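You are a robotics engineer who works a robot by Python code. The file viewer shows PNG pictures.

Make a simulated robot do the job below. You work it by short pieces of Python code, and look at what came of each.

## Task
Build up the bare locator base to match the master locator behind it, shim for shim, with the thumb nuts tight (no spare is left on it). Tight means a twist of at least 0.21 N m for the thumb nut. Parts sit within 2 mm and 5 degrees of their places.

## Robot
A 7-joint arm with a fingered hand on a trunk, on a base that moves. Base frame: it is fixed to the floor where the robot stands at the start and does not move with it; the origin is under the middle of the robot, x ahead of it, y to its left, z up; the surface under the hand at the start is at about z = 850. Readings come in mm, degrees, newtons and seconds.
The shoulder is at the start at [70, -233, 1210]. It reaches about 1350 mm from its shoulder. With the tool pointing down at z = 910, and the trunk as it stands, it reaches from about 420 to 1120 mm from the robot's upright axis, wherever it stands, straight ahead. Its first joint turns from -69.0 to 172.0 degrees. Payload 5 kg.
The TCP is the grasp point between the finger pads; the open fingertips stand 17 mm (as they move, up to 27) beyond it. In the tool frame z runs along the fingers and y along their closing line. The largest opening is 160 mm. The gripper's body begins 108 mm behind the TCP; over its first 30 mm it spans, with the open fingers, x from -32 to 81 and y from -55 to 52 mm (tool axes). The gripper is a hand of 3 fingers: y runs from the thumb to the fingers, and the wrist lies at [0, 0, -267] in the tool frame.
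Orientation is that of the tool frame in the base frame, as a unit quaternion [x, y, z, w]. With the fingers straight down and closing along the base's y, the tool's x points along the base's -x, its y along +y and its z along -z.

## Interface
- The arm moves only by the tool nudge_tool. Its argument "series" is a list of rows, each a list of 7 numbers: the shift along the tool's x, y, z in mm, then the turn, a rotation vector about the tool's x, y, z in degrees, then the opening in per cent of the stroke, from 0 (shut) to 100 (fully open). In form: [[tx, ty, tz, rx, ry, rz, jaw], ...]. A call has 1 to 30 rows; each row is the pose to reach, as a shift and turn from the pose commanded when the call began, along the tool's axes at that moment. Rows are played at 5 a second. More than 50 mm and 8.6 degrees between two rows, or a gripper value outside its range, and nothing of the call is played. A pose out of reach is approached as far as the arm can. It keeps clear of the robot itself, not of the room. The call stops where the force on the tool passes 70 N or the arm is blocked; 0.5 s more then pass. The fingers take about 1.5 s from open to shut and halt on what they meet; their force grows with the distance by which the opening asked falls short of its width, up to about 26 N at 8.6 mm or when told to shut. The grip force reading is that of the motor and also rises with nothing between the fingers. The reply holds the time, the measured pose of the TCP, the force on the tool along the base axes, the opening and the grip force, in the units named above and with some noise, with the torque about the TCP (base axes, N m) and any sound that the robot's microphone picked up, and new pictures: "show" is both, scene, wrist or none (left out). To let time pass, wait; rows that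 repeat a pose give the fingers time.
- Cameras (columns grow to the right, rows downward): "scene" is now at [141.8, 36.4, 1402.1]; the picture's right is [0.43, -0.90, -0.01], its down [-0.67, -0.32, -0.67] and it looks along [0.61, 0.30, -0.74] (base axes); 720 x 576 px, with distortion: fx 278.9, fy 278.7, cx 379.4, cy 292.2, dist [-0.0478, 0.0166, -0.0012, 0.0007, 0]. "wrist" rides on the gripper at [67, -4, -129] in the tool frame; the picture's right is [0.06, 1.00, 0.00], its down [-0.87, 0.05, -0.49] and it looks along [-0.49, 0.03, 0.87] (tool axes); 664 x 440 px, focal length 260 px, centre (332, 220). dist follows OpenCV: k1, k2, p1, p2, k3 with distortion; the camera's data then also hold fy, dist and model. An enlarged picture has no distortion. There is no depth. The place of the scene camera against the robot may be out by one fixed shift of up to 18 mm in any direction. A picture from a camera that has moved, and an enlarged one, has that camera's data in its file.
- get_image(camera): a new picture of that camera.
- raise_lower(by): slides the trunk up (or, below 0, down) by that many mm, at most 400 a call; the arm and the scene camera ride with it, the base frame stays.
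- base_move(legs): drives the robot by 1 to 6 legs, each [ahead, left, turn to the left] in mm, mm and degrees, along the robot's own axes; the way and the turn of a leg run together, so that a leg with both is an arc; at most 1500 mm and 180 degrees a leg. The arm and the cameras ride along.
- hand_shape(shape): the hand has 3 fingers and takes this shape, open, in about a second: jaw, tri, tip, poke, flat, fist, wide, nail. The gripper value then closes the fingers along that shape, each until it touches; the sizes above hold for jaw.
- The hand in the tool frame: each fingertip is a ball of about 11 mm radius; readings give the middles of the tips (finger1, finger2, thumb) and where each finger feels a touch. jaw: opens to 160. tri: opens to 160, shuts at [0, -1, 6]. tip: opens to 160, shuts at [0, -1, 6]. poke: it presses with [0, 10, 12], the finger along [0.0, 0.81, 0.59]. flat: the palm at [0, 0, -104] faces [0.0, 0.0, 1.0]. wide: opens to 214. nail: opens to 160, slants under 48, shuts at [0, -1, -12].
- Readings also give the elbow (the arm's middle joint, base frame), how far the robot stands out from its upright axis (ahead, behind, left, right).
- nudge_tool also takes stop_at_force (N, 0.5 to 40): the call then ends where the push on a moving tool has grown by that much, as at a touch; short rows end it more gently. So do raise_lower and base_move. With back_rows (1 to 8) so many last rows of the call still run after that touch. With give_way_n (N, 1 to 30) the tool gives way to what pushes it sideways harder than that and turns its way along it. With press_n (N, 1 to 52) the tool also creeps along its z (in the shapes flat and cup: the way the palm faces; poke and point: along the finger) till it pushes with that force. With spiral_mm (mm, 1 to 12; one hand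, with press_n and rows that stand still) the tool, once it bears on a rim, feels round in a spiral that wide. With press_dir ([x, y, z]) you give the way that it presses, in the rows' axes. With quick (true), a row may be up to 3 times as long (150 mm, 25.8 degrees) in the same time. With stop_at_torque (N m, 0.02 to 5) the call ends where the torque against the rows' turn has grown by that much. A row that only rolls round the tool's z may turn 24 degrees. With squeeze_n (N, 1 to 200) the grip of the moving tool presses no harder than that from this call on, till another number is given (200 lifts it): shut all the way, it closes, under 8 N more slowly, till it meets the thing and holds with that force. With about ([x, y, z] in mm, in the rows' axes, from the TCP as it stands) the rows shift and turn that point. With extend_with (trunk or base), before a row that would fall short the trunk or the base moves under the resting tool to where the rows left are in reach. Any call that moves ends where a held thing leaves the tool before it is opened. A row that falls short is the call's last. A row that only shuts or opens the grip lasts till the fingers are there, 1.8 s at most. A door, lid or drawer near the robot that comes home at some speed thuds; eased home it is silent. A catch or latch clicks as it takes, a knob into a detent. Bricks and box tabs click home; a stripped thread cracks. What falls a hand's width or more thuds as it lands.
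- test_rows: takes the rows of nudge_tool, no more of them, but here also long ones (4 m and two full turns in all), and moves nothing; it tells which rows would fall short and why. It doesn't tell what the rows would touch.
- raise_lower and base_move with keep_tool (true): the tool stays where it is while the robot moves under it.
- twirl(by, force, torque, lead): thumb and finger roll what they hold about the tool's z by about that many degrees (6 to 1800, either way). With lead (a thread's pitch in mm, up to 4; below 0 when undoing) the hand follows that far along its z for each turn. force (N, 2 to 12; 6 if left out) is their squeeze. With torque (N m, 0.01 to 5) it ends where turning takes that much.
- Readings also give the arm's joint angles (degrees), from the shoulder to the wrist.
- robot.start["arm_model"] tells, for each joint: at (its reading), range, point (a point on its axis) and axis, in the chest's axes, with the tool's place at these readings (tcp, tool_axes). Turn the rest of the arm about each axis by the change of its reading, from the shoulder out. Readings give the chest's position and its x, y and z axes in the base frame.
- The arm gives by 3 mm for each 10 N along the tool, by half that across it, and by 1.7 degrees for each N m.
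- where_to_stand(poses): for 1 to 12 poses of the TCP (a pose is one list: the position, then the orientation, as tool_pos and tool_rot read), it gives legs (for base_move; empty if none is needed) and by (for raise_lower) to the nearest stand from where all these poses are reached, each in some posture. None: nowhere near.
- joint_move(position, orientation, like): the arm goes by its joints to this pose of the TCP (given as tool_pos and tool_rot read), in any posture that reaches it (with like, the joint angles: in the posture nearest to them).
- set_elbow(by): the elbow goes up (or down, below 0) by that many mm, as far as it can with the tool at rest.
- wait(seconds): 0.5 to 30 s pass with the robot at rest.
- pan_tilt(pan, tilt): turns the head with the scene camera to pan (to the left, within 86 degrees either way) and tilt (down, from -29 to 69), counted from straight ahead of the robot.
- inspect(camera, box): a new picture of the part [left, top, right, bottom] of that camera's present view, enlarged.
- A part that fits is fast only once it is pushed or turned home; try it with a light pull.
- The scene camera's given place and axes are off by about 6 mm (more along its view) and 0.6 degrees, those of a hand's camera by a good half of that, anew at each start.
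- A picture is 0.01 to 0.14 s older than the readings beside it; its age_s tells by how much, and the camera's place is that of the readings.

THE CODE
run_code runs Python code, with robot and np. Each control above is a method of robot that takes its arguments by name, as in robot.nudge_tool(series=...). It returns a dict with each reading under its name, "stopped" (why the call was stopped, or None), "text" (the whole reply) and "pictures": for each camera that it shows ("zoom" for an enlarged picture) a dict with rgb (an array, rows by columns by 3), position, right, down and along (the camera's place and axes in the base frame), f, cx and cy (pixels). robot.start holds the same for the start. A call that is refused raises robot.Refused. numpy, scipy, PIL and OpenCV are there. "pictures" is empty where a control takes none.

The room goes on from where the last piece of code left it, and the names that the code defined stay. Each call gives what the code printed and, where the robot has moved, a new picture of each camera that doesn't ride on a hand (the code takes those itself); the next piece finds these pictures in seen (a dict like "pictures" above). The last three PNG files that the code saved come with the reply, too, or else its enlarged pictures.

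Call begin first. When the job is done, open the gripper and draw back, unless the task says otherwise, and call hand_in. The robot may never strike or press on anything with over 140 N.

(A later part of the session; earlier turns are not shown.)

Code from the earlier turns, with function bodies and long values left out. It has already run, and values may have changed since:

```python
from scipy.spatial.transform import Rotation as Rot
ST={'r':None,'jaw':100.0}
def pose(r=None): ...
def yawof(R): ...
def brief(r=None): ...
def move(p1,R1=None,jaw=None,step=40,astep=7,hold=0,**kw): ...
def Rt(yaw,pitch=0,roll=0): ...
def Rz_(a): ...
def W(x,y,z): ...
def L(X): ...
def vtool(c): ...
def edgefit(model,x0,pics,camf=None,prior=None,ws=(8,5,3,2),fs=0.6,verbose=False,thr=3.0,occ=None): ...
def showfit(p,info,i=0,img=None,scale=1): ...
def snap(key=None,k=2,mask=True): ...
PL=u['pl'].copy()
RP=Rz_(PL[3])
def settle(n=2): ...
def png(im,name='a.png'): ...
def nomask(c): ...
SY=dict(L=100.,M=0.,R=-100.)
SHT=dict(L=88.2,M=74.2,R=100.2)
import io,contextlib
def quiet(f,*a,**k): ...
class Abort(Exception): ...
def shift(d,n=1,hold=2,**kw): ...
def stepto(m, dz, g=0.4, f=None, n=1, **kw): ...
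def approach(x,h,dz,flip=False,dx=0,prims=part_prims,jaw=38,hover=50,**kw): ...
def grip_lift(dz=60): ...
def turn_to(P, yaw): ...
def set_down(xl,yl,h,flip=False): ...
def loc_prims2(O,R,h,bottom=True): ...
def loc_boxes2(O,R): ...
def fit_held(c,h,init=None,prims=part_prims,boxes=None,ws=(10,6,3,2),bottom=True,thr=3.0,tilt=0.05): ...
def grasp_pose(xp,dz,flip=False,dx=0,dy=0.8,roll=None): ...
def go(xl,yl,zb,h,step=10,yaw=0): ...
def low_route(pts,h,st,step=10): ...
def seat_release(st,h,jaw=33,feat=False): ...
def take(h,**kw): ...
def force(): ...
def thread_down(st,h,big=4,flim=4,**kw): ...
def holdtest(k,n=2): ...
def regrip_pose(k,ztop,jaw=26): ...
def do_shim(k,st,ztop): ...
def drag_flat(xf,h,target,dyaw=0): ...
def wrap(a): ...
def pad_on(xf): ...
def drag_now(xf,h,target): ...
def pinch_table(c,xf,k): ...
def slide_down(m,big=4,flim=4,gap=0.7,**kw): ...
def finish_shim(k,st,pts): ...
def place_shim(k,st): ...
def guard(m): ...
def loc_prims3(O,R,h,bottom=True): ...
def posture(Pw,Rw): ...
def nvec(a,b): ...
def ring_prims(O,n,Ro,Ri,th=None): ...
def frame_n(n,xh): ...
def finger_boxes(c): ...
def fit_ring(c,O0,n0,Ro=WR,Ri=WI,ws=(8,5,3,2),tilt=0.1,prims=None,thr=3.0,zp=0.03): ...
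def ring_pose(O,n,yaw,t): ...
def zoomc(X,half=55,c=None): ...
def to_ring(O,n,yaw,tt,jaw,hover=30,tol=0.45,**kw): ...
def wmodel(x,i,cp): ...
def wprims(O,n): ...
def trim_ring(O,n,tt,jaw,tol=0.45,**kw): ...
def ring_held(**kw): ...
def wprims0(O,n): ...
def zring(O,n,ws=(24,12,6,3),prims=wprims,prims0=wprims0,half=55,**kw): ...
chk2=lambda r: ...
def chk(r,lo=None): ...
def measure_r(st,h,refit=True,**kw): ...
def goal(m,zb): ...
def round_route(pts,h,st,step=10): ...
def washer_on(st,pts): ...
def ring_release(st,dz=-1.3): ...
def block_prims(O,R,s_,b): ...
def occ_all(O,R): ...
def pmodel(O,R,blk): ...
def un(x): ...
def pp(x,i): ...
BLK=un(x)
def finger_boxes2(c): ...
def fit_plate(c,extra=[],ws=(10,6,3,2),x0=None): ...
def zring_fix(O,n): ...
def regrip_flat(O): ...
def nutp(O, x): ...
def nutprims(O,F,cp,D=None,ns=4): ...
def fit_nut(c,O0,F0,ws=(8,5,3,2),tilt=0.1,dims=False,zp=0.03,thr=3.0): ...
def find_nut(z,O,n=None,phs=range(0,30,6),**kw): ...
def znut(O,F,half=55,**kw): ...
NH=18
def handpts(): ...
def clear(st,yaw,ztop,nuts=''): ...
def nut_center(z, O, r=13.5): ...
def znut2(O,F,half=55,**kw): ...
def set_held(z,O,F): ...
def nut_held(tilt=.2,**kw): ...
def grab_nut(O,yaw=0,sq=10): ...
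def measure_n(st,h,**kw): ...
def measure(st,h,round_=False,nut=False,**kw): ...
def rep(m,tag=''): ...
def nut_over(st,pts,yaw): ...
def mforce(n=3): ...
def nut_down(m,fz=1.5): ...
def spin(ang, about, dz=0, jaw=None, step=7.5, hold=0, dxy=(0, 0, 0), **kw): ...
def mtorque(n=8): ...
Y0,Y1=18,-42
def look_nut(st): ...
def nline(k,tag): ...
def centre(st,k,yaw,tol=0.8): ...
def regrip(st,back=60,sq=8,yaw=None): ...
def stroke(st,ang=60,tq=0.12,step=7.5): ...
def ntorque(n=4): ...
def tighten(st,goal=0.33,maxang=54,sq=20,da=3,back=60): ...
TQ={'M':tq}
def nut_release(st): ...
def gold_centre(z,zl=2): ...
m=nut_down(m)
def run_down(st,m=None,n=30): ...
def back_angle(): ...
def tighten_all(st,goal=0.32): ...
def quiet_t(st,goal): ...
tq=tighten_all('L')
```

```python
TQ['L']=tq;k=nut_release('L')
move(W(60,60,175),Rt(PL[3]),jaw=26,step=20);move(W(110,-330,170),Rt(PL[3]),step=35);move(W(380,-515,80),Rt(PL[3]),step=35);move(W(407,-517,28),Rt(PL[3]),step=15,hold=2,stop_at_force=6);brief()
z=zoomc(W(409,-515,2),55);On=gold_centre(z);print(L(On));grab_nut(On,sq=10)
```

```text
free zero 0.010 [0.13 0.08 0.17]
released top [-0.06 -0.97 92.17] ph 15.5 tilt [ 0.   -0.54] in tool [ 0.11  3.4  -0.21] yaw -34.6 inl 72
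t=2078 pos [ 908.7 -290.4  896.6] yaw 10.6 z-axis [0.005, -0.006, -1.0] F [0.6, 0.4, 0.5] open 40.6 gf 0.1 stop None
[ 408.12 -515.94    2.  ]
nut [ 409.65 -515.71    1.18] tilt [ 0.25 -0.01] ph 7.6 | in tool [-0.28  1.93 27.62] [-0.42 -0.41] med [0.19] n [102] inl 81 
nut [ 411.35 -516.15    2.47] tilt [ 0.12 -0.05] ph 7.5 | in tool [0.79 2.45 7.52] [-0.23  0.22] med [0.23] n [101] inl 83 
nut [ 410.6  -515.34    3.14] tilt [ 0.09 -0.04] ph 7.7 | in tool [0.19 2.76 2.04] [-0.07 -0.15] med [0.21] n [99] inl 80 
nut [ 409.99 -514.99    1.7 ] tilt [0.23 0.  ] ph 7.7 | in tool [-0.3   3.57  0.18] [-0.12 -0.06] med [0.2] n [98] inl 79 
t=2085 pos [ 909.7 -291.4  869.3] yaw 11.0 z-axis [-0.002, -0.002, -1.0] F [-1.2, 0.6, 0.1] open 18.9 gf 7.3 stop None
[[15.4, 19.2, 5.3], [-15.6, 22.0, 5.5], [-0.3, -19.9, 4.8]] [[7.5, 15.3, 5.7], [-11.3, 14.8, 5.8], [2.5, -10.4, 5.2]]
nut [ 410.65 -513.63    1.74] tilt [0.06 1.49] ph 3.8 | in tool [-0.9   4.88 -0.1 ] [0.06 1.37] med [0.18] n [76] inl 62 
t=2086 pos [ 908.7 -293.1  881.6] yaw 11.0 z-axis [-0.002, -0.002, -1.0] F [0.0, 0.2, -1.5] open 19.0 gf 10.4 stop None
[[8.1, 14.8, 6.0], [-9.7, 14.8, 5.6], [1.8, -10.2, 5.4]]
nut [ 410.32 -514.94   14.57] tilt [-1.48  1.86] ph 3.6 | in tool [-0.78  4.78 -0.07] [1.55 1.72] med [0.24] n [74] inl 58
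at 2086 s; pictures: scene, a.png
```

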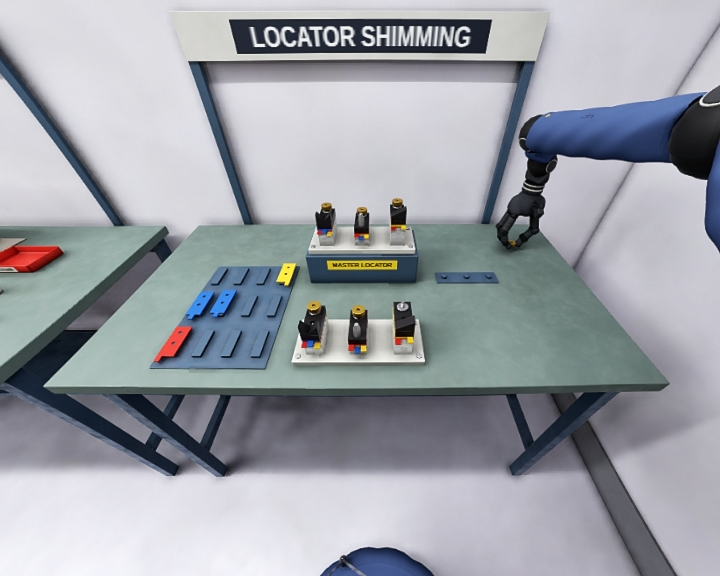

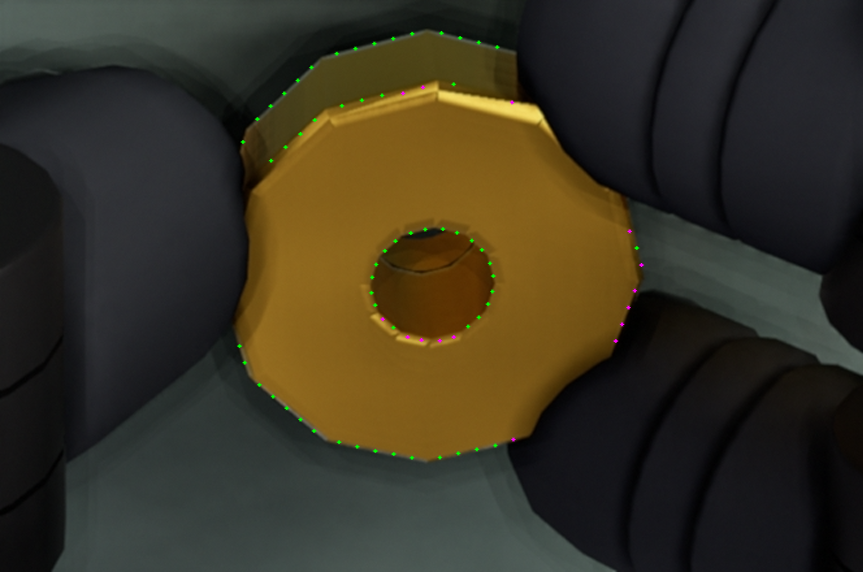

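```python
for k in range(4):
    shift([-15,1,-1 if k<3 else 0],n=2,hold=0);z,O,F=nut_held()
ST['held0']=ST['held']
for p_ in [(270,-500,-7),(185,-470,-7),(135,-230,-7),(122,-100,-5)]:
    go(*p_,NH,8);z,O,F=nut_held()
png(ST['im'],'a.png')
```

```text
nut [ 395.26 -513.78   12.91] tilt [-1.57  1.84] ph 3.5 | in tool [-0.73  4.77 -0.15] [1.59 1.62] med [0.22] n [76] inl 63 
nut [ 379.51 -512.57   11.68] tilt [-1.58  1.72] ph 3.5 | in tool [-0.75  4.77 -0.1 ] [1.6  1.68] med [0.19] n [75] inl 64 
nut [ 363.83 -512.18   13.08] tilt [-1.6   1.89] ph 3.5 | in tool [-0.75  4.77 -0.08] [1.67 1.75] med [0.17] n [72] inl 64 
nut [ 350.01 -510.23   12.18] tilt [-1.65  1.95] ph 3.5 | in tool [-0.75  4.78 -0.07] [1.7  1.76] med [0.14] n [73] inl 63 
nut [ 273.94 -501.53   12.  ] tilt [ 0.72 -1.38] ph 2.4 | in tool [-0.76  4.32 -0.32] [1.23 0.48] med [0.18] n [74] inl 59 
nut [ 187.81 -469.61   10.05] tilt [ 0.05 -0.06] ph 2.3 | in tool [-0.76  4.31 -0.29] [1.26 0.46] med [0.12] n [72] inl 60 
nut [ 137.49 -227.83   12.79] tilt [-0.46  0.16] ph 1.8 | in tool [-0.74  4.31 -0.24] [1.34 0.61] med [0.16] n [73] inl 63 
nut [126.75 -98.64  12.18] tilt [-1.36  0.58] ph 0.7 | in tool [-0.61  4.35 -0.06] [2.79 1.09] med [0.23] n [76] inl 58
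at 2107 s; pictures: scene, a.png
```

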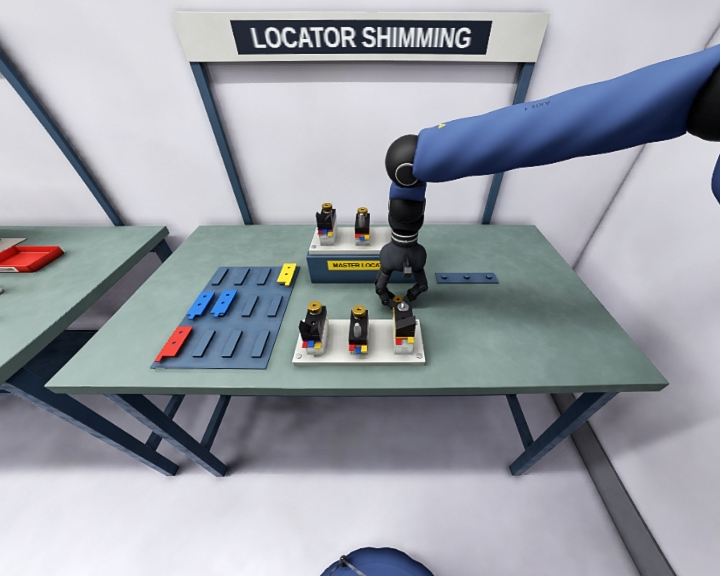

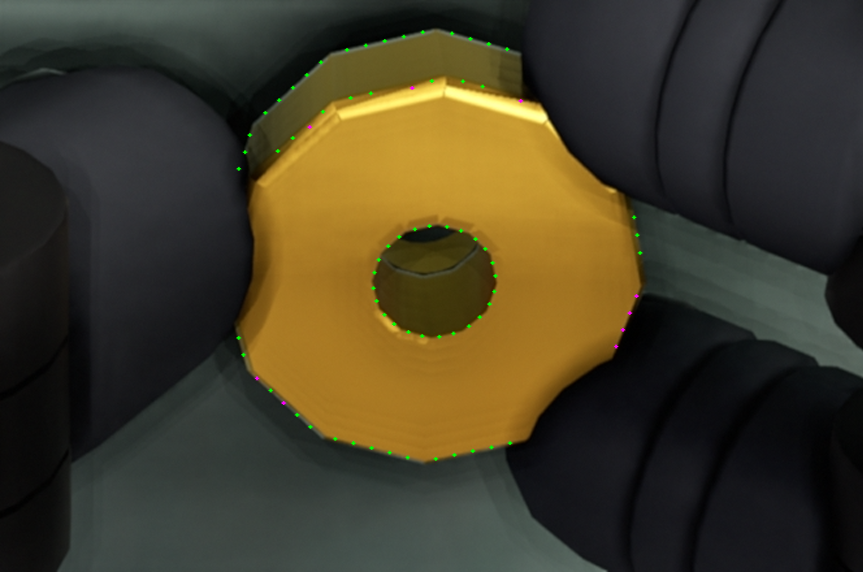

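```python
def refit_blocks(pics,extra=[],ws=(8,5,3,2,2),update=True,fbs=None):
    npi=len(pics);x0=np.r_[np.zeros(12),np.tile(np.r_[PL,0,0],npi)]
    def ps(x,i): y=x[12+6*i:18+6*i];return y[:3],Rz_(y[3])@Rot.from_rotvec(np.radians(y[4:6].tolist()+[0])).as_matrix()
    def bl(x): return {s:BLK[s]+x[4*j:4*j+4] for j,s in enumerate('LMR')}
    fbs=fbs or [finger_boxes2(c) for c in pics];w=np.r_[np.tile([.3,.3,2,.3],3),np.tile([.03,.03,.03,.03,3,3],npi)]
    x,info=edgefit(lambda x,i,cp:pmodel(*ps(x,i),bl(x)),x0,[nomask(c) for c in pics],prior=lambda x:(x-x0)*w,ws=ws,occ=lambda x,i:occ_all(*ps(x,i))+extra+fbs[i])
    B=bl(x);print({s:B[s]-[0,SY[s],0,0] for s in B},info['med'],info['n'],'sd',info['sd'][:12])
    if update: BLK.update(B)
    return x,info
ST['held0']=ST['held']
go(110,-100,SHT['R']+10,NH,8);go(25,-100,SHT['R']+10,NH,8,yaw=18);settle(2)
c=snap();P,R=vtool(c);print({s:BLK[s]-[0,SY[s],0,0] for s in BLK});x,info=refit_blocks([c],[(P+R@ST['held'][0],RP,[-18,-18,-19],[18,18,1])]);png(showfit(c,info),'c.png')
def nut_align(st,yaw):
    ST['log']=[];ST['yaw']=yaw;h=NH;top=SHT[st]
    try:
        m=quiet(measure,st,h,nut=True);rep(m,'start');guard(m)
        m=stepto(m,top+4.5-m['z'],g=1.0,n=2,nut=True)
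        for i in range(7):
            if m['err']<0.5 and i>0 and m['z']<top+3.2 and np.abs(m['rv'][:2]).max()<.6: break
            m=stepto(m,np.clip(top+2.2-m['z'],-1.2,0.5),g=0.5,nut=True)
        png(ST['im'],'a.png');png(ST['imp'],'b.png')
    finally: print('\n'.join(ST['log']))
    return m
m=nut_align('R',18)
```

```text
{'L': array([-0.71, -0.26, 70.91, -0.04]), 'M': array([-0.51,  0.6 , 56.73, -0.03]), 'R': array([-0.48, -0.69, 82.5 ,  0.1 ])}
{'L': array([-0.71, -0.26, 70.91, -0.04]), 'M': array([-0.26,  0.52, 56.72, -0.44]), 'R': array([-0.56, -0.53, 82.52,  0.07])} [0.07] [99] sd [1.   1.   0.15 1.   0.12 0.17 0.15 0.19 0.17 0.15 0.14 0.09]
start z 110.87 stud [ 1.82 -1.08] rot [ 0.19 -0.64  0.06] F [-0.4, -0.2, -0.3] T [0.0, 0.03, -0.02] held [-0.56  4.3  -0.21] ph 19.1 n 96/0.07
step -6.16618 z 105.45 stud [-0.27 -0.06] rot [0.44 1.8  0.08] F [-0.3, 0.6, 0.4] T [-0.03, -0.01, -0.03] held [-0.6   4.21 -0.61] ph 19.7 n 94/0.10
step -1.2 z 104.30 stud [-0.23  0.62] rot [0.31 1.24 0.04] F [0.8, 0.2, -0.4] T [-0.01, 0.02, 0.0] held [-0.58  4.21 -0.66] ph 19.6 n 95/0.09
step -1.2 z 102.70 stud [0.83 0.12] rot [-0.05  0.41 -0.04] F [-0.2, 0.7, -0.7] T [-0.05, -0.02, 0.06] held [-0.66  4.21 -0.48] ph 19.5 n 95/0.09
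step -0.301944 z 102.32 stud [-0.29  0.28] rot [-0.1   0.46 -0.01] F [0.5, 0.5, -0.2] T [-0.01, 0.0, -0.03] held [-0.66  4.21 -0.49] ph 19.5 n 95/0.08
at 2117 s; pictures: scene, c.png, a.png, b.png
```

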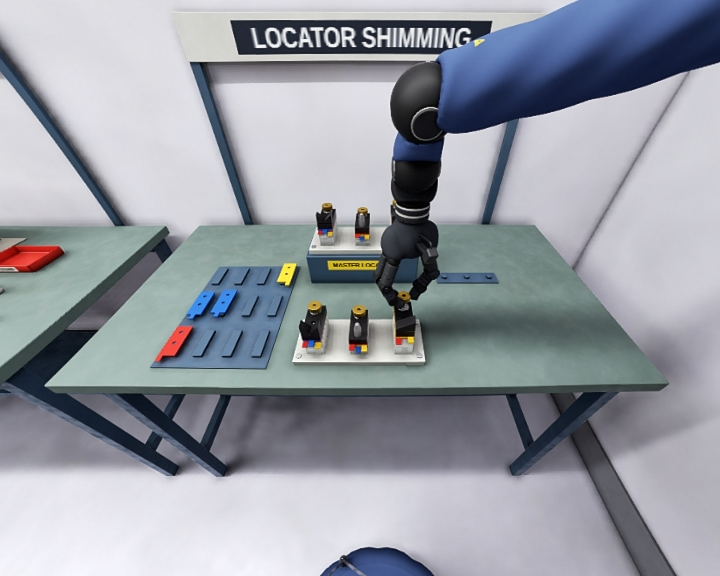

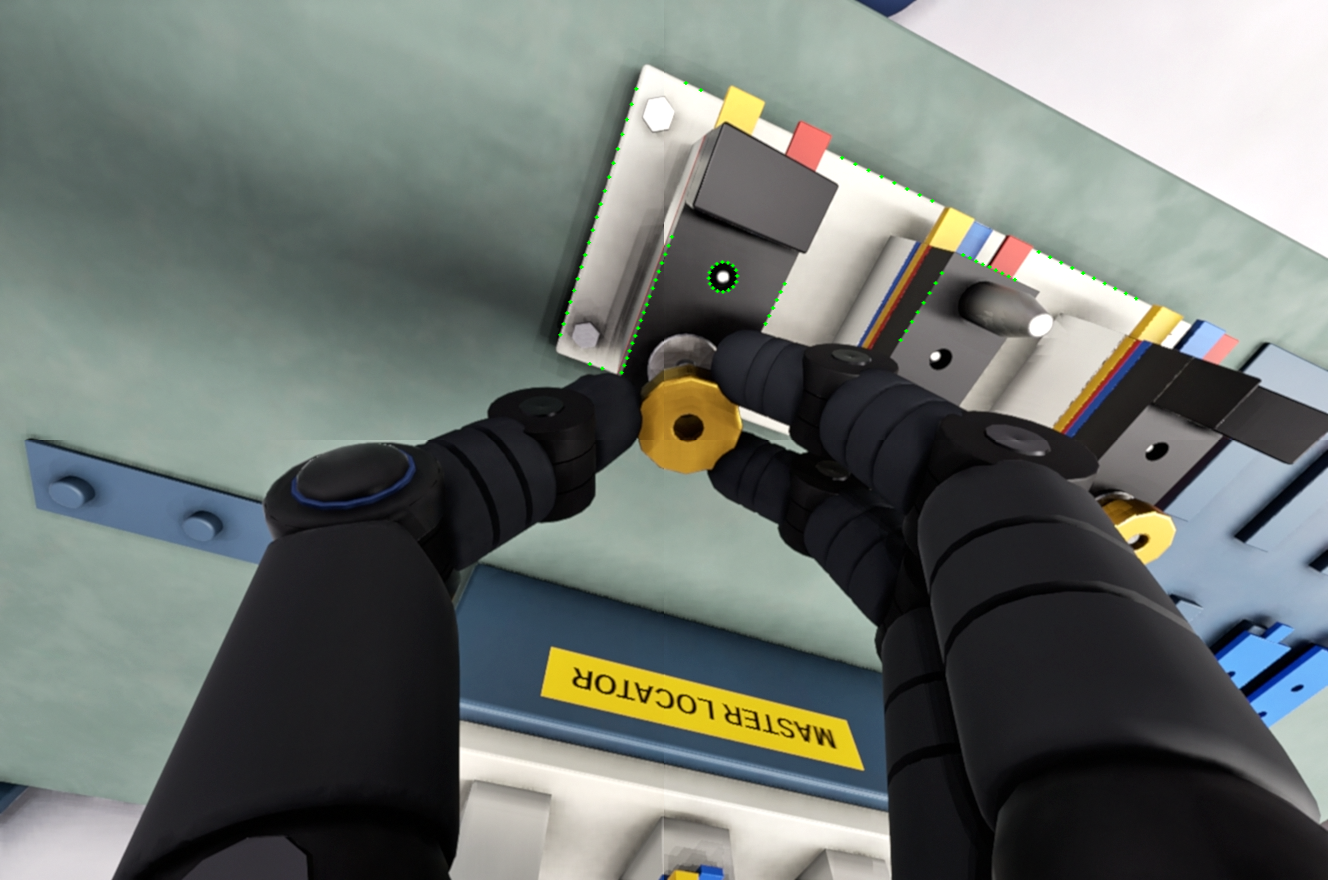

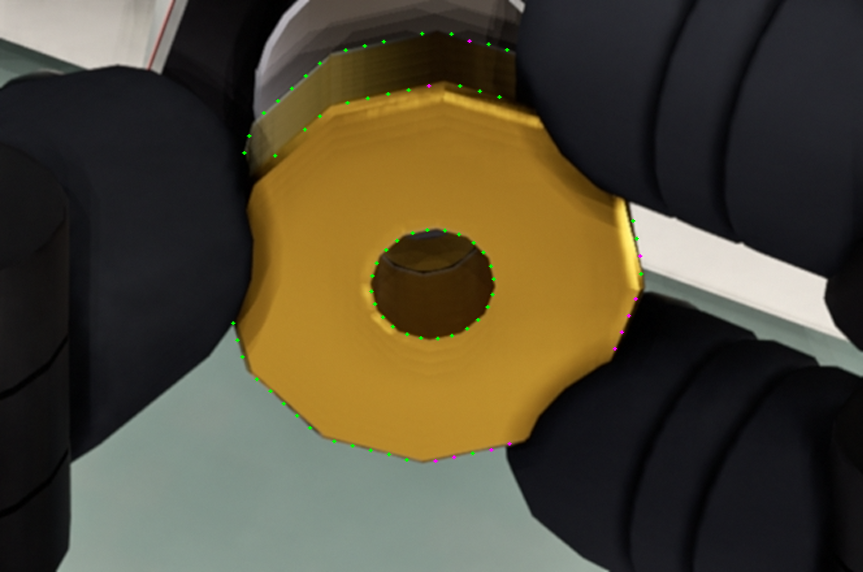

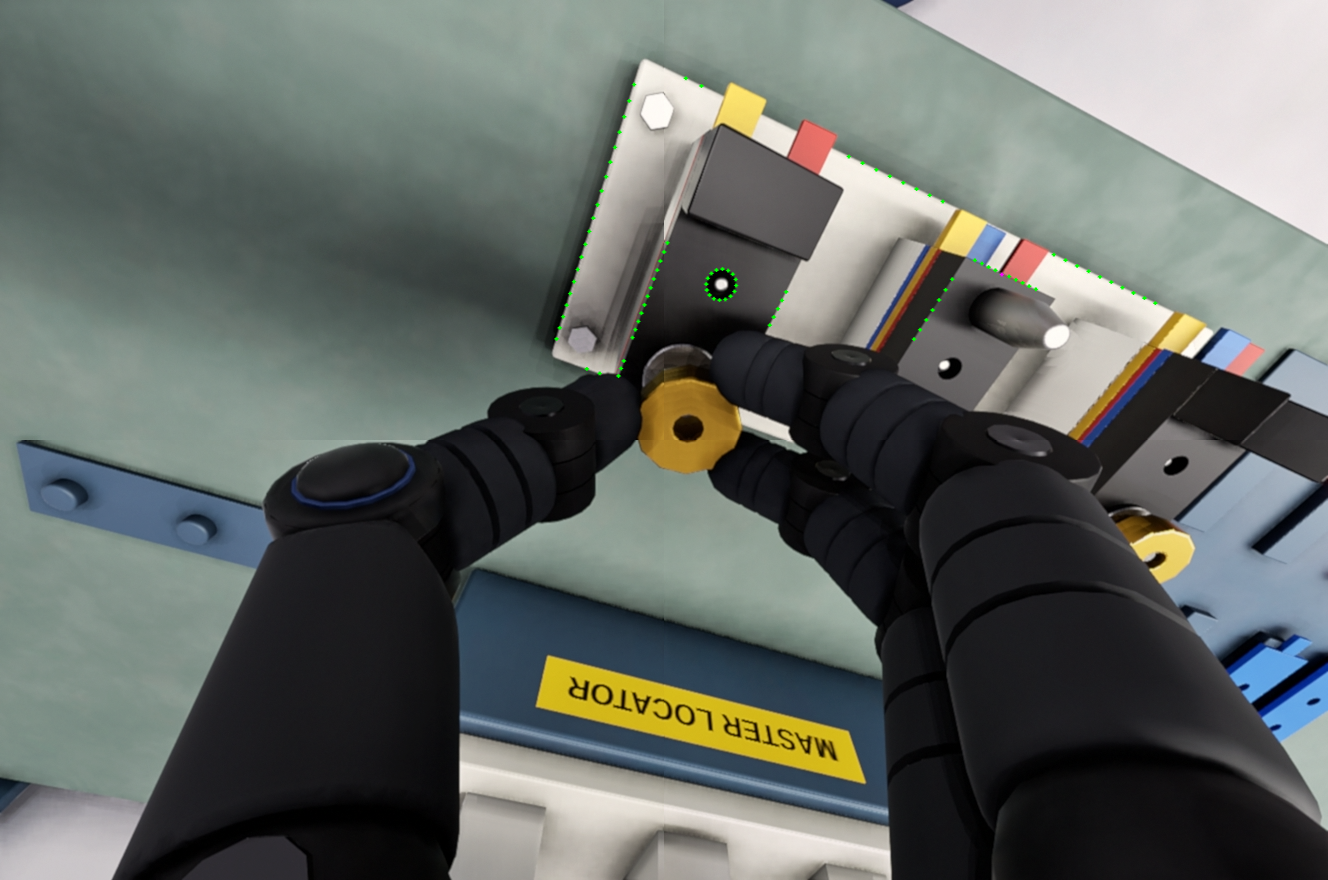

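```python
m=nut_down(m);print(ST['r']['joint angles'],ST['r'].get("joints allow a turn about the tool's z of"))
```

```text
step -1 z 100.82 stud [ 0.22 -0.16] rot [-0.05  0.05  0.05] F [-0.3, -1.0, -0.5] T [-0.03, 0.01, 0.01] held [-0.66  4.21 -0.5 ] ph 19.4 n 94/0.08 mean [-0.02 -0.07  0.19]
step -1 z 100.55 stud [ 0.21 -0.14] rot [0.05 0.08 0.06] F [1.4, 0.7, -0.4] T [-0.03, 0.0, 0.02] held [-0.63  4.21 -0.56] ph 19.4 n 94/0.08 mean [ 0.02 -0.17 -0.05]
step -1 z 99.36 stud [ 0.52 -0.32] rot [-0.37  0.04  0.08] F [-0.1, 1.0, -0.3] T [-0.04, -0.02, -0.01] held [-0.76  4.24 -0.24] ph 19.0 n 93/0.09 mean [ 0.33 -0.1   0.17]
step -1 z 99.06 stud [-0.08 -0.36] rot [0.11 0.14 0.01] F [-0.9, -0.9, -0.7] T [0.01, 0.02, 0.01] held [-0.59  4.22 -0.64] ph 19.5 n 93/0.10 mean [-0.11 -0.03  0.48]
step -1 z 98.03 stud [-0.14 -0.48] rot [ 0.2   0.09 -0.02] F [0.4, 0.1, -1.4] T [0.02, 0.04, 0.01] held [-0.58  4.22 -0.66] ph 19.6 n 91/0.10 mean [ 0.1  -0.16  0.08]
step -1 z 96.53 stud [0.03 0.53] rot [ 0.16 -0.02  0.12] F [0.6, -0.2, -0.8] T [0.01, 0.04, -0.01] held [-0.55  4.23 -0.67] ph 19.6 n 93/0.09 mean [-0.36  0.01  0.05]
step -1 z 95.09 stud [0.38 0.38] rot [ 0.26 -1.6  -0.05] F [0.3, 0.4, -1.1] T [-0.01, 0.01, 0.04] held [-0.38  4.28 -0.57] ph 19.3 n 93/0.08 mean [ 0.14 -0.13  0.  ]
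step -1 z 94.81 stud [-0.19 -0.28] rot [ 0.14 -2.12  0.08] F [-0.1, 0.0, -0.4] T [-0.02, -0.01, 0.0] held [-0.36  4.31 -0.59] ph 19.4 n 89/0.10 mean [1.06 0.24 0.32]
step -1 z 93.79 stud [-0.26 -0.18] rot [ 0.3  -1.42  0.04] F [0.8, 1.0, -0.4] T [0.0, -0.01, -0.02] held [-0.34  4.3  -0.64] ph 19.4 n 87/0.08 mean [1.22 0.49 0.5 ]
step -1 z 92.73 stud [-0.41  0.28] rot [-0.13  0.28 -0.01] F [0.1, -0.2, -0.7] T [0.03, -0.01, 0.01] held [-0.41  4.37 -0.5 ] ph 19.5 n 86/0.08 mean [ 0.22 -0.12  0.35]
step -1 z 91.37 stud [-0.21  0.22] rot [-0.12  0.08  0.03] F [2.0, 0.0, -4.9] T [-0.03, -0.03, 0.0] held [-0.41  4.38 -0.5 ] ph 19.5 n 86/0.09 mean [ 0.89  0.02 -1.75]
step -1 z 90.47 stud [0.22 0.16] rot [-0.05 -0.2  -0.01] F [0.3, -0.8, -0.7] T [0.02, 0.0, 0.0] held [-0.45  4.39 -0.4 ] ph 19.5 n 86/0.08 mean [0.02 0.09 0.43]
step -1 z 89.69 stud [ 0.65 -0.03] rot [-1.06 -0.57 -0.36] F [0.1, 0.1, -0.6] T [0.0, -0.05, 0.05] held [-0.81  4.39  0.19] ph 18.5 n 86/0.08 mean [-0.61  0.29  1.04]
step -1 z 89.74 stud [ 0.66 -0.03] rot [-1.   -0.72 -0.34] F [-1.1, 1.7, 3.3] T [0.01, 0.0, 0.03] held [-0.79  4.66 -0.18] ph 18.7 n 86/0.07 mean [-0.33  2.33  3.32]
[121.9, 26.4, -113.6, 119.7, -68.9, 23.7, 72.7] [100.0, -250.0]
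at 2137 s; pictures: scene, a.png
```

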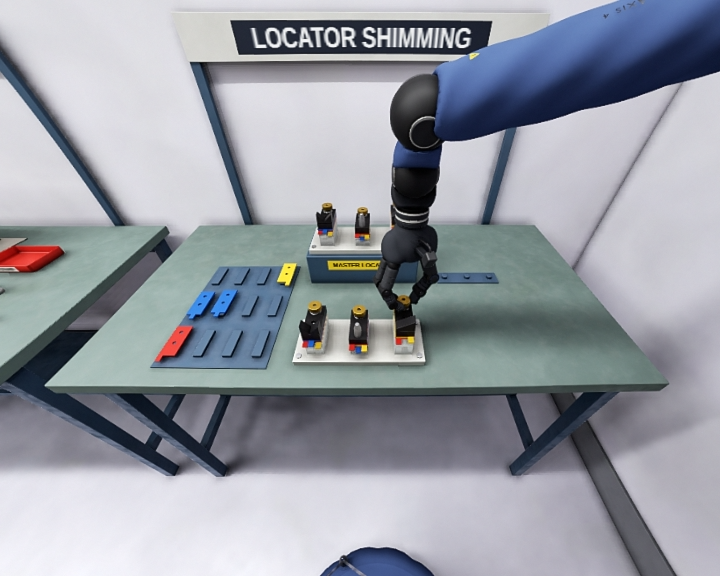

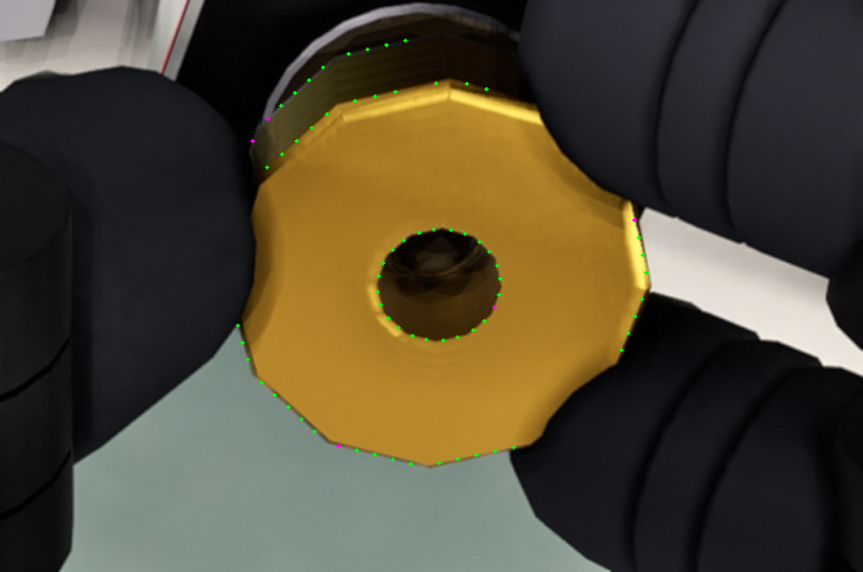

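```python
r=run_down('R',m,14)
```

```text
turn: F [2.0, 0.9, 2.9] T [-0.02, -0.08, 0.02] open 20.1 gf 9.8 yaw -42.1  
open top [  0.11   0.12 108.48] ph 19.4 tilt [-0.08 -0.04] in tool [-0.16  3.63 -0.8 ] yaw 17.9 inl 84
   turn: F [0.1, -3.6, 1.3] T [-0.03, 0.03, 0.04] open 20.2 gf 7.9 yaw -42.0  
open top [  0.13   0.11 108.3 ] ph 23.2 tilt [-0.11 -0.1 ] in tool [-0.33  3.1  -0.69] yaw 18.0 inl 87
   turn: F [-1.0, 2.4, 0.1] T [0.0, -0.01, 0.06] open 19.0 gf 8.1 yaw -42.2  
open top [  0.13   0.12 107.99] ph 1.1 tilt [-0.14  0.11] in tool [ 0.13  3.61 -0.39] yaw 18.1 inl 53
   turn: F [0.7, 2.4, -0.1] T [0.03, -0.03, 0.06] open 20.9 gf 8.1 yaw -42.3  
open top [  0.11   0.13 107.89] ph 7.7 tilt [-0.11 -0.04] in tool [-0.4   3.85 -0.31] yaw 17.9 inl 88
   turn: F [3.0, -0.8, -0.4] T [0.01, -0.02, -0.01] open 18.9 gf 8.0 yaw -42.2  
open top [  0.12   0.11 107.68] ph 6.2 tilt [-0.09 -0.11] in tool [0.05 2.75 0.5 ] yaw 17.9 inl 94
   turn: F [1.2, 2.7, 1.2] T [0.0, -0.05, 0.02] open 17.3 gf 6.2 yaw -42.2  
open top [  0.12   0.11 107.5 ] ph 9.3 tilt [-0.11 -0.12] in tool [-0.18  3.77  0.45] yaw 18.0 inl 90
   turn: F [-0.5, 0.6, -0.5] T [0.01, 0.03, 0.06] open 18.6 gf 7.8 yaw -41.8  
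open top [  0.08   0.11 107.35] ph 18.6 tilt [-0.15 -0.07] in tool [-0.23  3.16  0.18] yaw 18.0 inl 84
   turn: F [0.2, 1.9, 0.3] T [0.02, -0.05, 0.05] open 18.3 gf 8.1 yaw -42.3  
open top [  0.12   0.1  107.15] ph 20.5 tilt [-0.12 -0.1 ] in tool [0.21 3.24 0.67] yaw 18.0 inl 94
   turn: F [1.4, 2.3, -0.4] T [0.03, -0.06, 0.05] open 18.5 gf 7.5 yaw -42.3  
open top [  0.1   0.1 106.9] ph 18.9 tilt [-0.09 -0.1 ] in tool [-0.73  3.39  0.27] yaw 17.9 inl 85
   turn: F [-0.3, 0.6, -0.7] T [-0.03, -0.02, 0.03] open 18.3 gf 8.6 yaw -42.3  
open top [  0.11   0.11 106.7 ] ph 22.3 tilt [-0.1  -0.11] in tool [-0.47  3.23  0.56] yaw 18.0 inl 84
   turn: F [-0.5, 1.8, 0.5] T [0.05, -0.01, 0.0] open 17.8 gf 8.2 yaw -42.4  
open top [  0.1    0.1  106.55] ph 29.6 tilt [-0.15 -0.05] in tool [-0.26  3.76  0.67] yaw 17.9 inl 89
   turn: F [-1.5, 2.1, 0.2] T [-0.01, -0.02, -0.03] open 19.0 gf 8.0 yaw -42.3  
open top [  0.13   0.1  106.26] ph 29.2 tilt [-0.17 -0.01] in tool [-0.1   3.96  0.08] yaw 17.8 inl 80
   turn: F [-0.2, 1.1, 0.0] T [0.04, 0.0, 0.02] open 17.2 gf 6.5 yaw -42.3  
open top [  0.1    0.12 106.08] ph 29.7 tilt [-0.15 -0.04] in tool [0.25 3.98 0.78] yaw 17.8 inl 83
   turn: F [-0.1, 1.6, 0.2] T [0.01, 0.0, 0.01] open 17.0 gf 5.1 yaw -42.1  
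open top [  0.12   0.1  105.87] ph 6.4 tilt [-0.09 -0.05] in tool [-0.08  3.89  0.63] yaw 17.9 inl 79
   turn: F [2.3, 1.3, 0.7] T [0.03, -0.04, 0.02] open 19.2 gf 8.4 yaw -42.3
at 2240 s; pictures: scene, a.png, b.png
```

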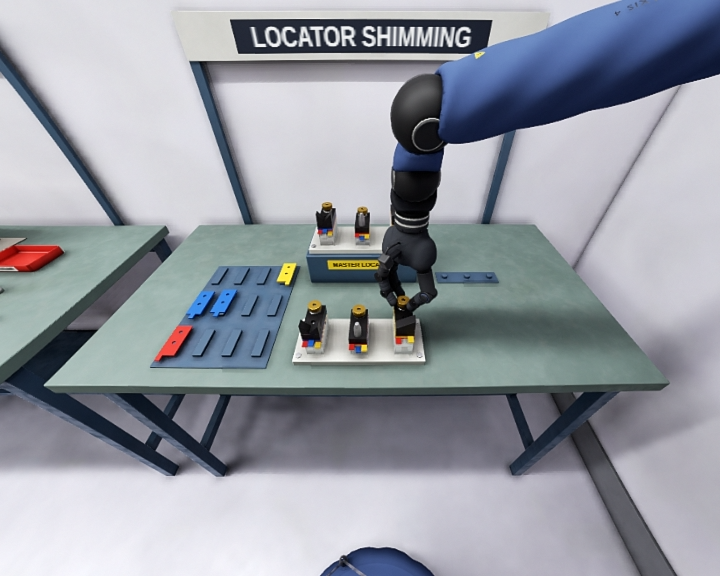

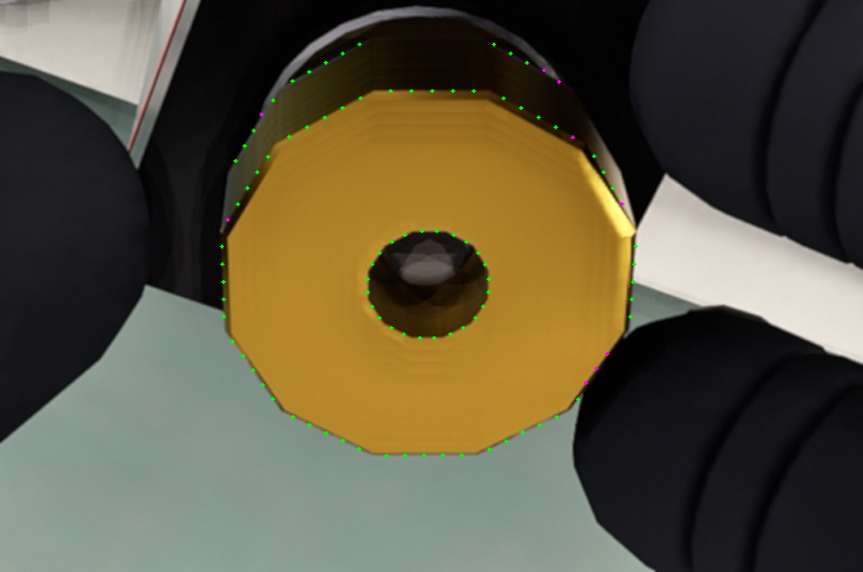

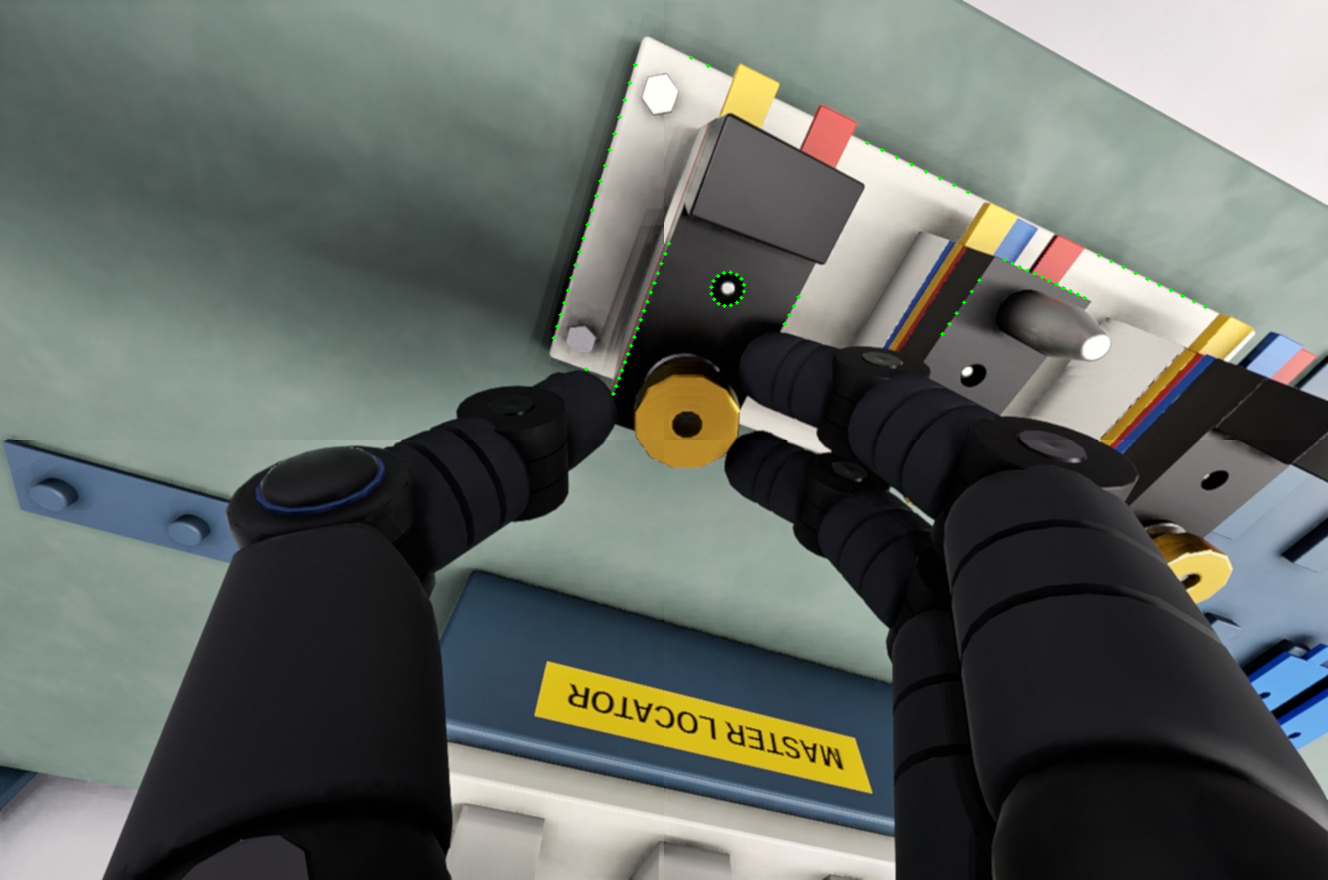

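```python
r=run_down('R',None,15)
```

```text
open top [  0.1    0.1  105.78] ph 14.5 tilt [-0.06 -0.1 ] in tool [0.66 3.08 0.38] yaw 18.1 inl 88
   turn: F [0.4, 0.8, 0.9] T [0.04, 0.05, 0.02] open 21.6 gf 8.5 yaw -42.0  
open top [  0.09   0.11 105.57] ph 14.6 tilt [-0.1  -0.08] in tool [0.64 3.11 0.26] yaw 17.9 inl 90
   turn: F [-3.7, 0.8, 0.6] T [0.05, 0.05, 0.03] open 18.9 gf 8.4 yaw -42.0  
open top [  0.11   0.11 105.34] ph 15.3 tilt [-0.1  -0.12] in tool [ 0.23  2.81 -0.11] yaw 18.0 inl 87
   turn: F [-1.3, 0.1, 0.0] T [0.01, 0.0, 0.05] open 18.4 gf 7.3 yaw -42.0  
open top [  0.12   0.12 105.12] ph 21.9 tilt [-0.06 -0.13] in tool [0.45 3.01 0.17] yaw 18.1 inl 82
   turn: F [-1.3, 2.3, -0.1] T [-0.02, -0.02, 0.04] open 18.4 gf 7.6 yaw -42.4  
open top [  0.11   0.1  104.97] ph 2.6 tilt [-0.11 -0.09] in tool [-0.56  3.01  0.4 ] yaw 17.9 inl 89
   turn: F [-0.5, 0.3, 1.4] T [0.01, -0.05, 0.06] open 19.3 gf 7.7 yaw -42.2  
open top [  0.09   0.1  104.82] ph 4.5 tilt [-0.06 -0.08] in tool [-0.21  3.11  0.38] yaw 17.9 inl 88
   turn: F [2.1, -0.8, 0.9] T [-0.09, -0.01, 0.0] open 18.7 gf 8.1 yaw -42.4  
open top [  0.1    0.12 104.58] ph 3.4 tilt [-0.1  -0.03] in tool [-0.07  2.93  0.75] yaw 17.9 inl 94
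   turn: F [1.6, 0.9, 0.3] T [0.05, -0.02, 0.03] open 17.3 gf 5.8 yaw -42.4  
open top [  0.11   0.11 104.35] ph 6.7 tilt [-0.13 -0.02] in tool [ 0.16  3.87 -0.17] yaw 17.9 inl 86
   turn: F [-2.3, 2.3, 0.7] T [0.05, -0.03, 0.06] open 22.0 gf 7.4 yaw -42.3  
open top [  0.1    0.1  104.23] ph 20.2 tilt [-0.02 -0.17] in tool [0.1  3.   0.29] yaw 18.3 inl 79
   turn: F [0.0, 0.2, 0.5] T [0.02, -0.01, 0.09] open 20.4 gf 8.0 yaw -41.8  
open top [  0.1    0.08 104.03] ph 3.9 tilt [-0.06 -0.11] in tool [0.29 3.9  0.15] yaw 18.1 inl 83
   turn: F [-1.7, 2.6, -0.1] T [0.0, 0.0, 0.08] open 19.9 gf 7.8 yaw -41.8  
open top [  0.09   0.02 103.91] ph 27.7 tilt [-0.14 -0.11] in tool [-0.09  3.88  0.29] yaw 18.1 inl 70
   turn: F [-1.2, 1.9, 0.6] T [-0.01, 0.0, 0.05] open 19.9 gf 8.3 yaw -39.5 stopped in row 8: the torque grew by the amount asked; the commanded pose is now the measured one
at 2323 s; pictures: scene, a.png, b.png
```

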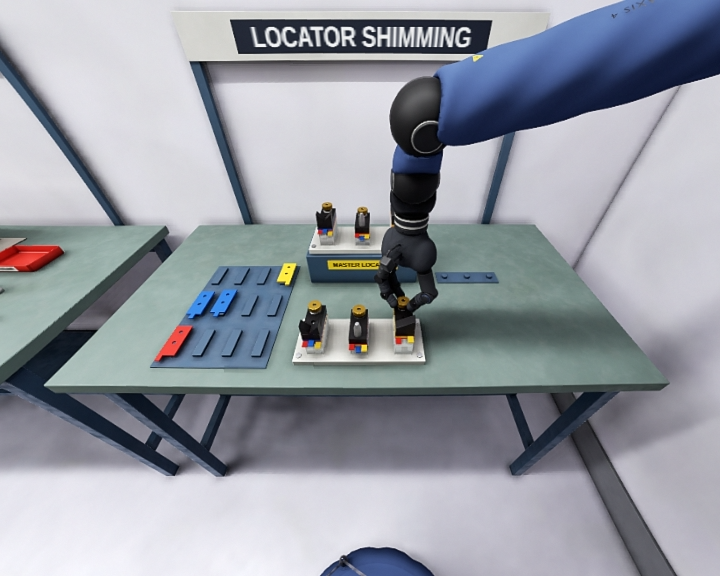

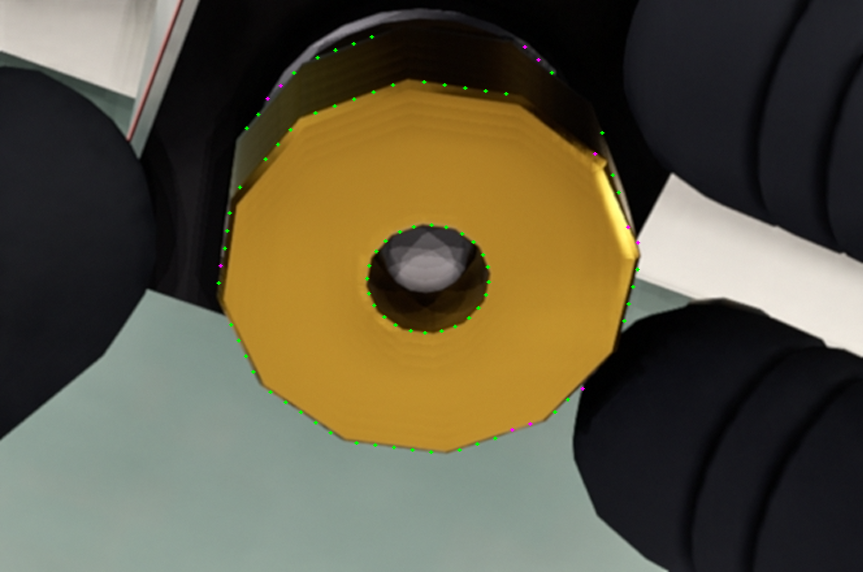

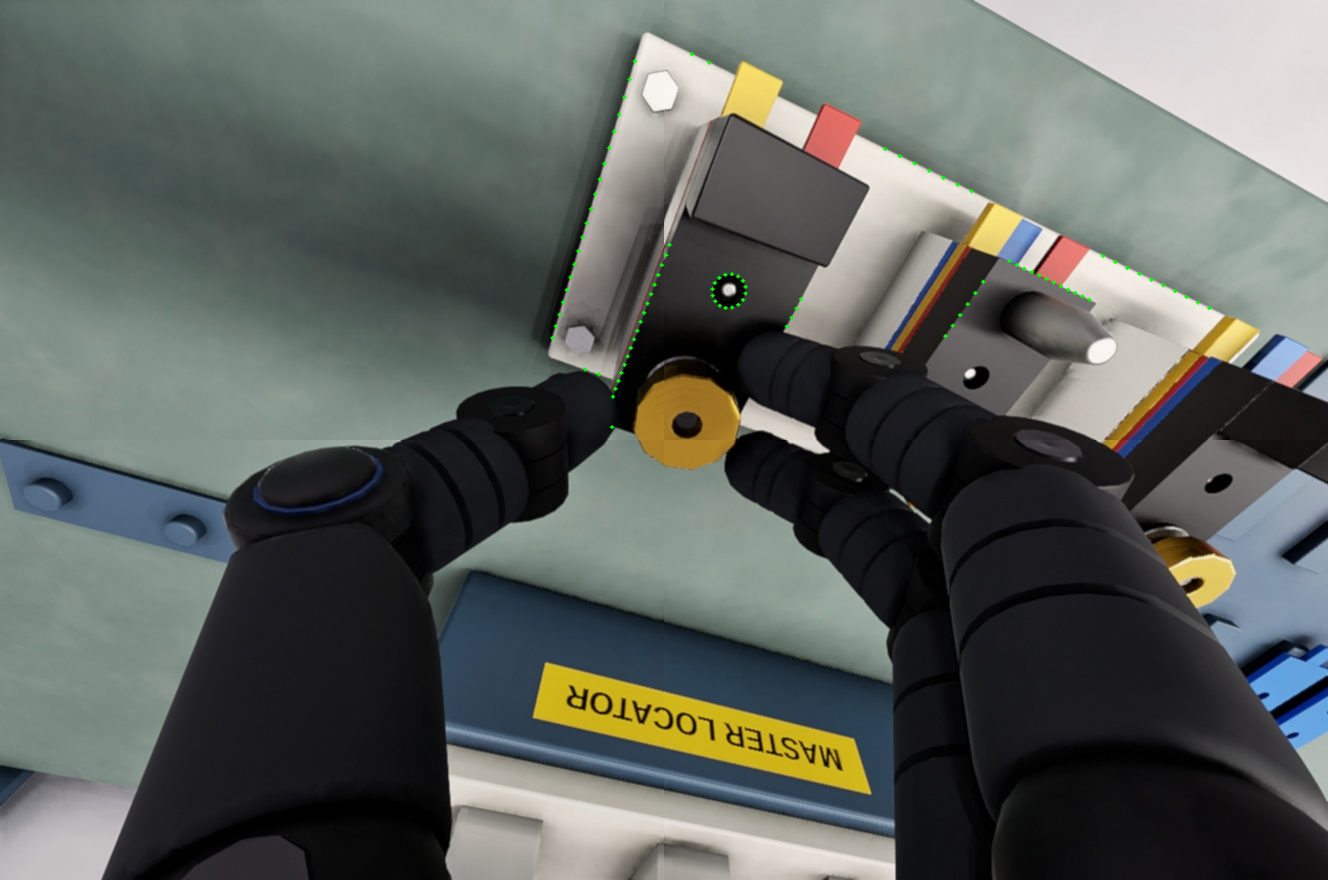

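```python
tq=tighten_all('R');png(ST['im'],'a.png')
```

```text
open top [  0.08  -0.16 103.81] ph 18.5 tilt [-0.19  0.1 ] in tool [-0.58  2.56 -0.1 ] yaw 18.2 inl 68
   T: 0.072 0.134 0.141 0.134 0.137 0.151 0.157 0.168 0.193 0.207 0.214 0.216

held top [  0.42  -0.45 103.44] ph 28.6 tilt [0.58 0.42] in tool [-0.79  3.37  0.4 ] yaw -41.7 inl 49
torque held 0.233 after 60.0 deg
open top [  0.1   -0.18 103.6 ] ph 29.9 tilt [ 0.99 -0.5 ] in tool [0.31 2.78 0.35] yaw 17.7 inl 78
   T: 0.086 0.207 0.192 0.244 0.244 0.243 0.256 0.301 0.292 0.307 0.314 0.309 0.328

held top [  0.05  -0.31 104.09] ph 4.2 tilt [1.29 0.13] in tool [ 0.09  4.   -0.18] yaw -24.2 inl 50
torque held 0.294 after 42.5 deg
open top [  0.14  -0.26 103.61] ph 5.2 tilt [-0.08 -0.16] in tool [0.1  3.67 0.13] yaw 17.6 inl 86
   T: 0.297 0.310 0.342

held top [  0.41  -0.14 102.89] ph 0.6 tilt [-0.47  0.44] in tool [-0.38  4.16  0.27] yaw 8.6 inl 52
torque held 0.324 after 10.0 deg
at 2385 s; pictures: scene, a.png
```

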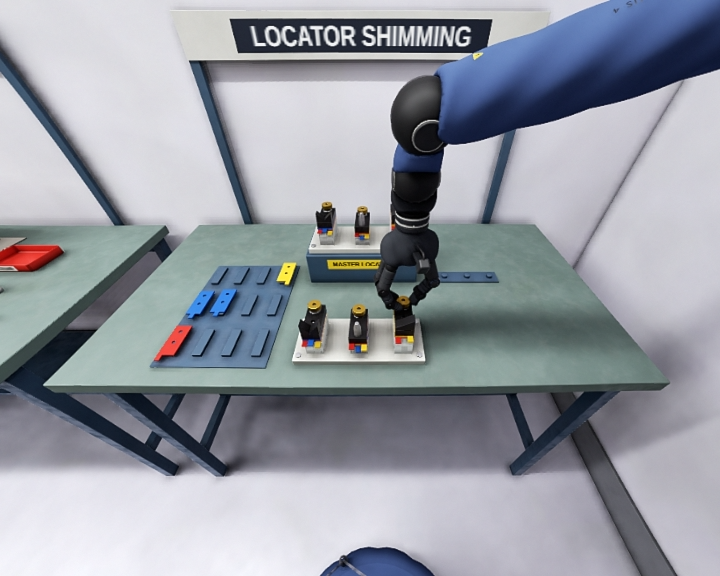

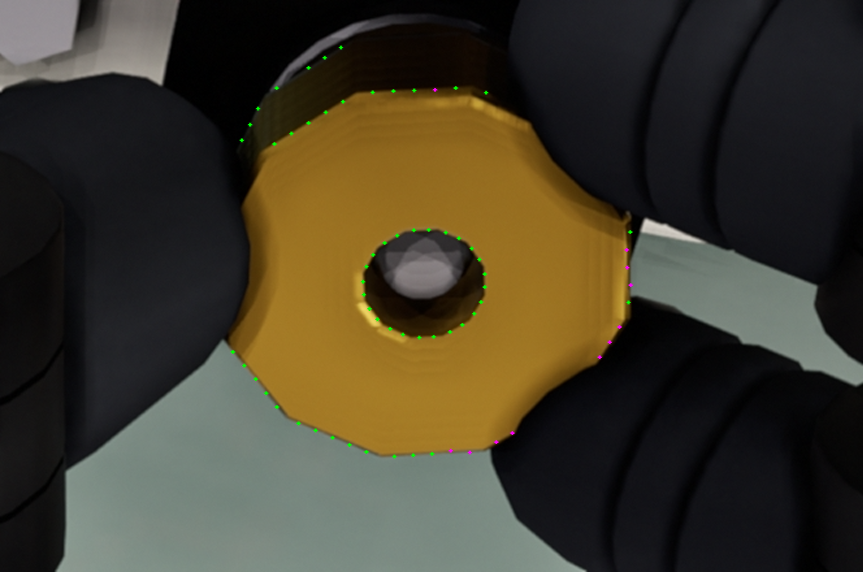

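```python
TQ['R']=tq;k=nut_release('R')
move(W(40,-60,190),Rt(PL[3]),jaw=100,step=20,hold=3);c1=snap();f1=finger_boxes2(c1)
move(W(40,0,190),Rt(PL[3]),step=20,hold=3);c2=snap();f2=finger_boxes2(c2)
move(W(40,70,190),Rt(PL[3]),step=20,hold=3);c3=snap();f3=finger_boxes2(c3)
x,info=refit_blocks([c1,c2,c3],fbs=[f1,f2,f3]);png(showfit(c2,info,1),'a.png');print(TQ)
```

```text
free zero -0.011 [ 0.12 -0.05 -0.12]
released top [  0.34  -0.11 103.01] ph 1.2 tilt [0.45 0.23] in tool [ 0.02  3.22 -0.26] yaw 8.0 inl 69
{'L': array([-0.4 ,  0.39, 70.8 , -1.14]), 'M': array([-0.12,  0.37, 56.5 , -0.43]), 'R': array([-0.39, -0.65, 82.47, -0.99])} [0.15, 0.12, 0.11] [202, 195, 212] sd [0.08 0.08 0.1  0.06 0.06 0.08 0.09 0.04 0.09 0.09 0.1  0.06]
{'M': np.float64(0.32671464728169947), 'L': np.float64(0.32902287349306014), 'R': np.float64(0.3236973830425583)}
at 2397 s; pictures: scene, a.png
```

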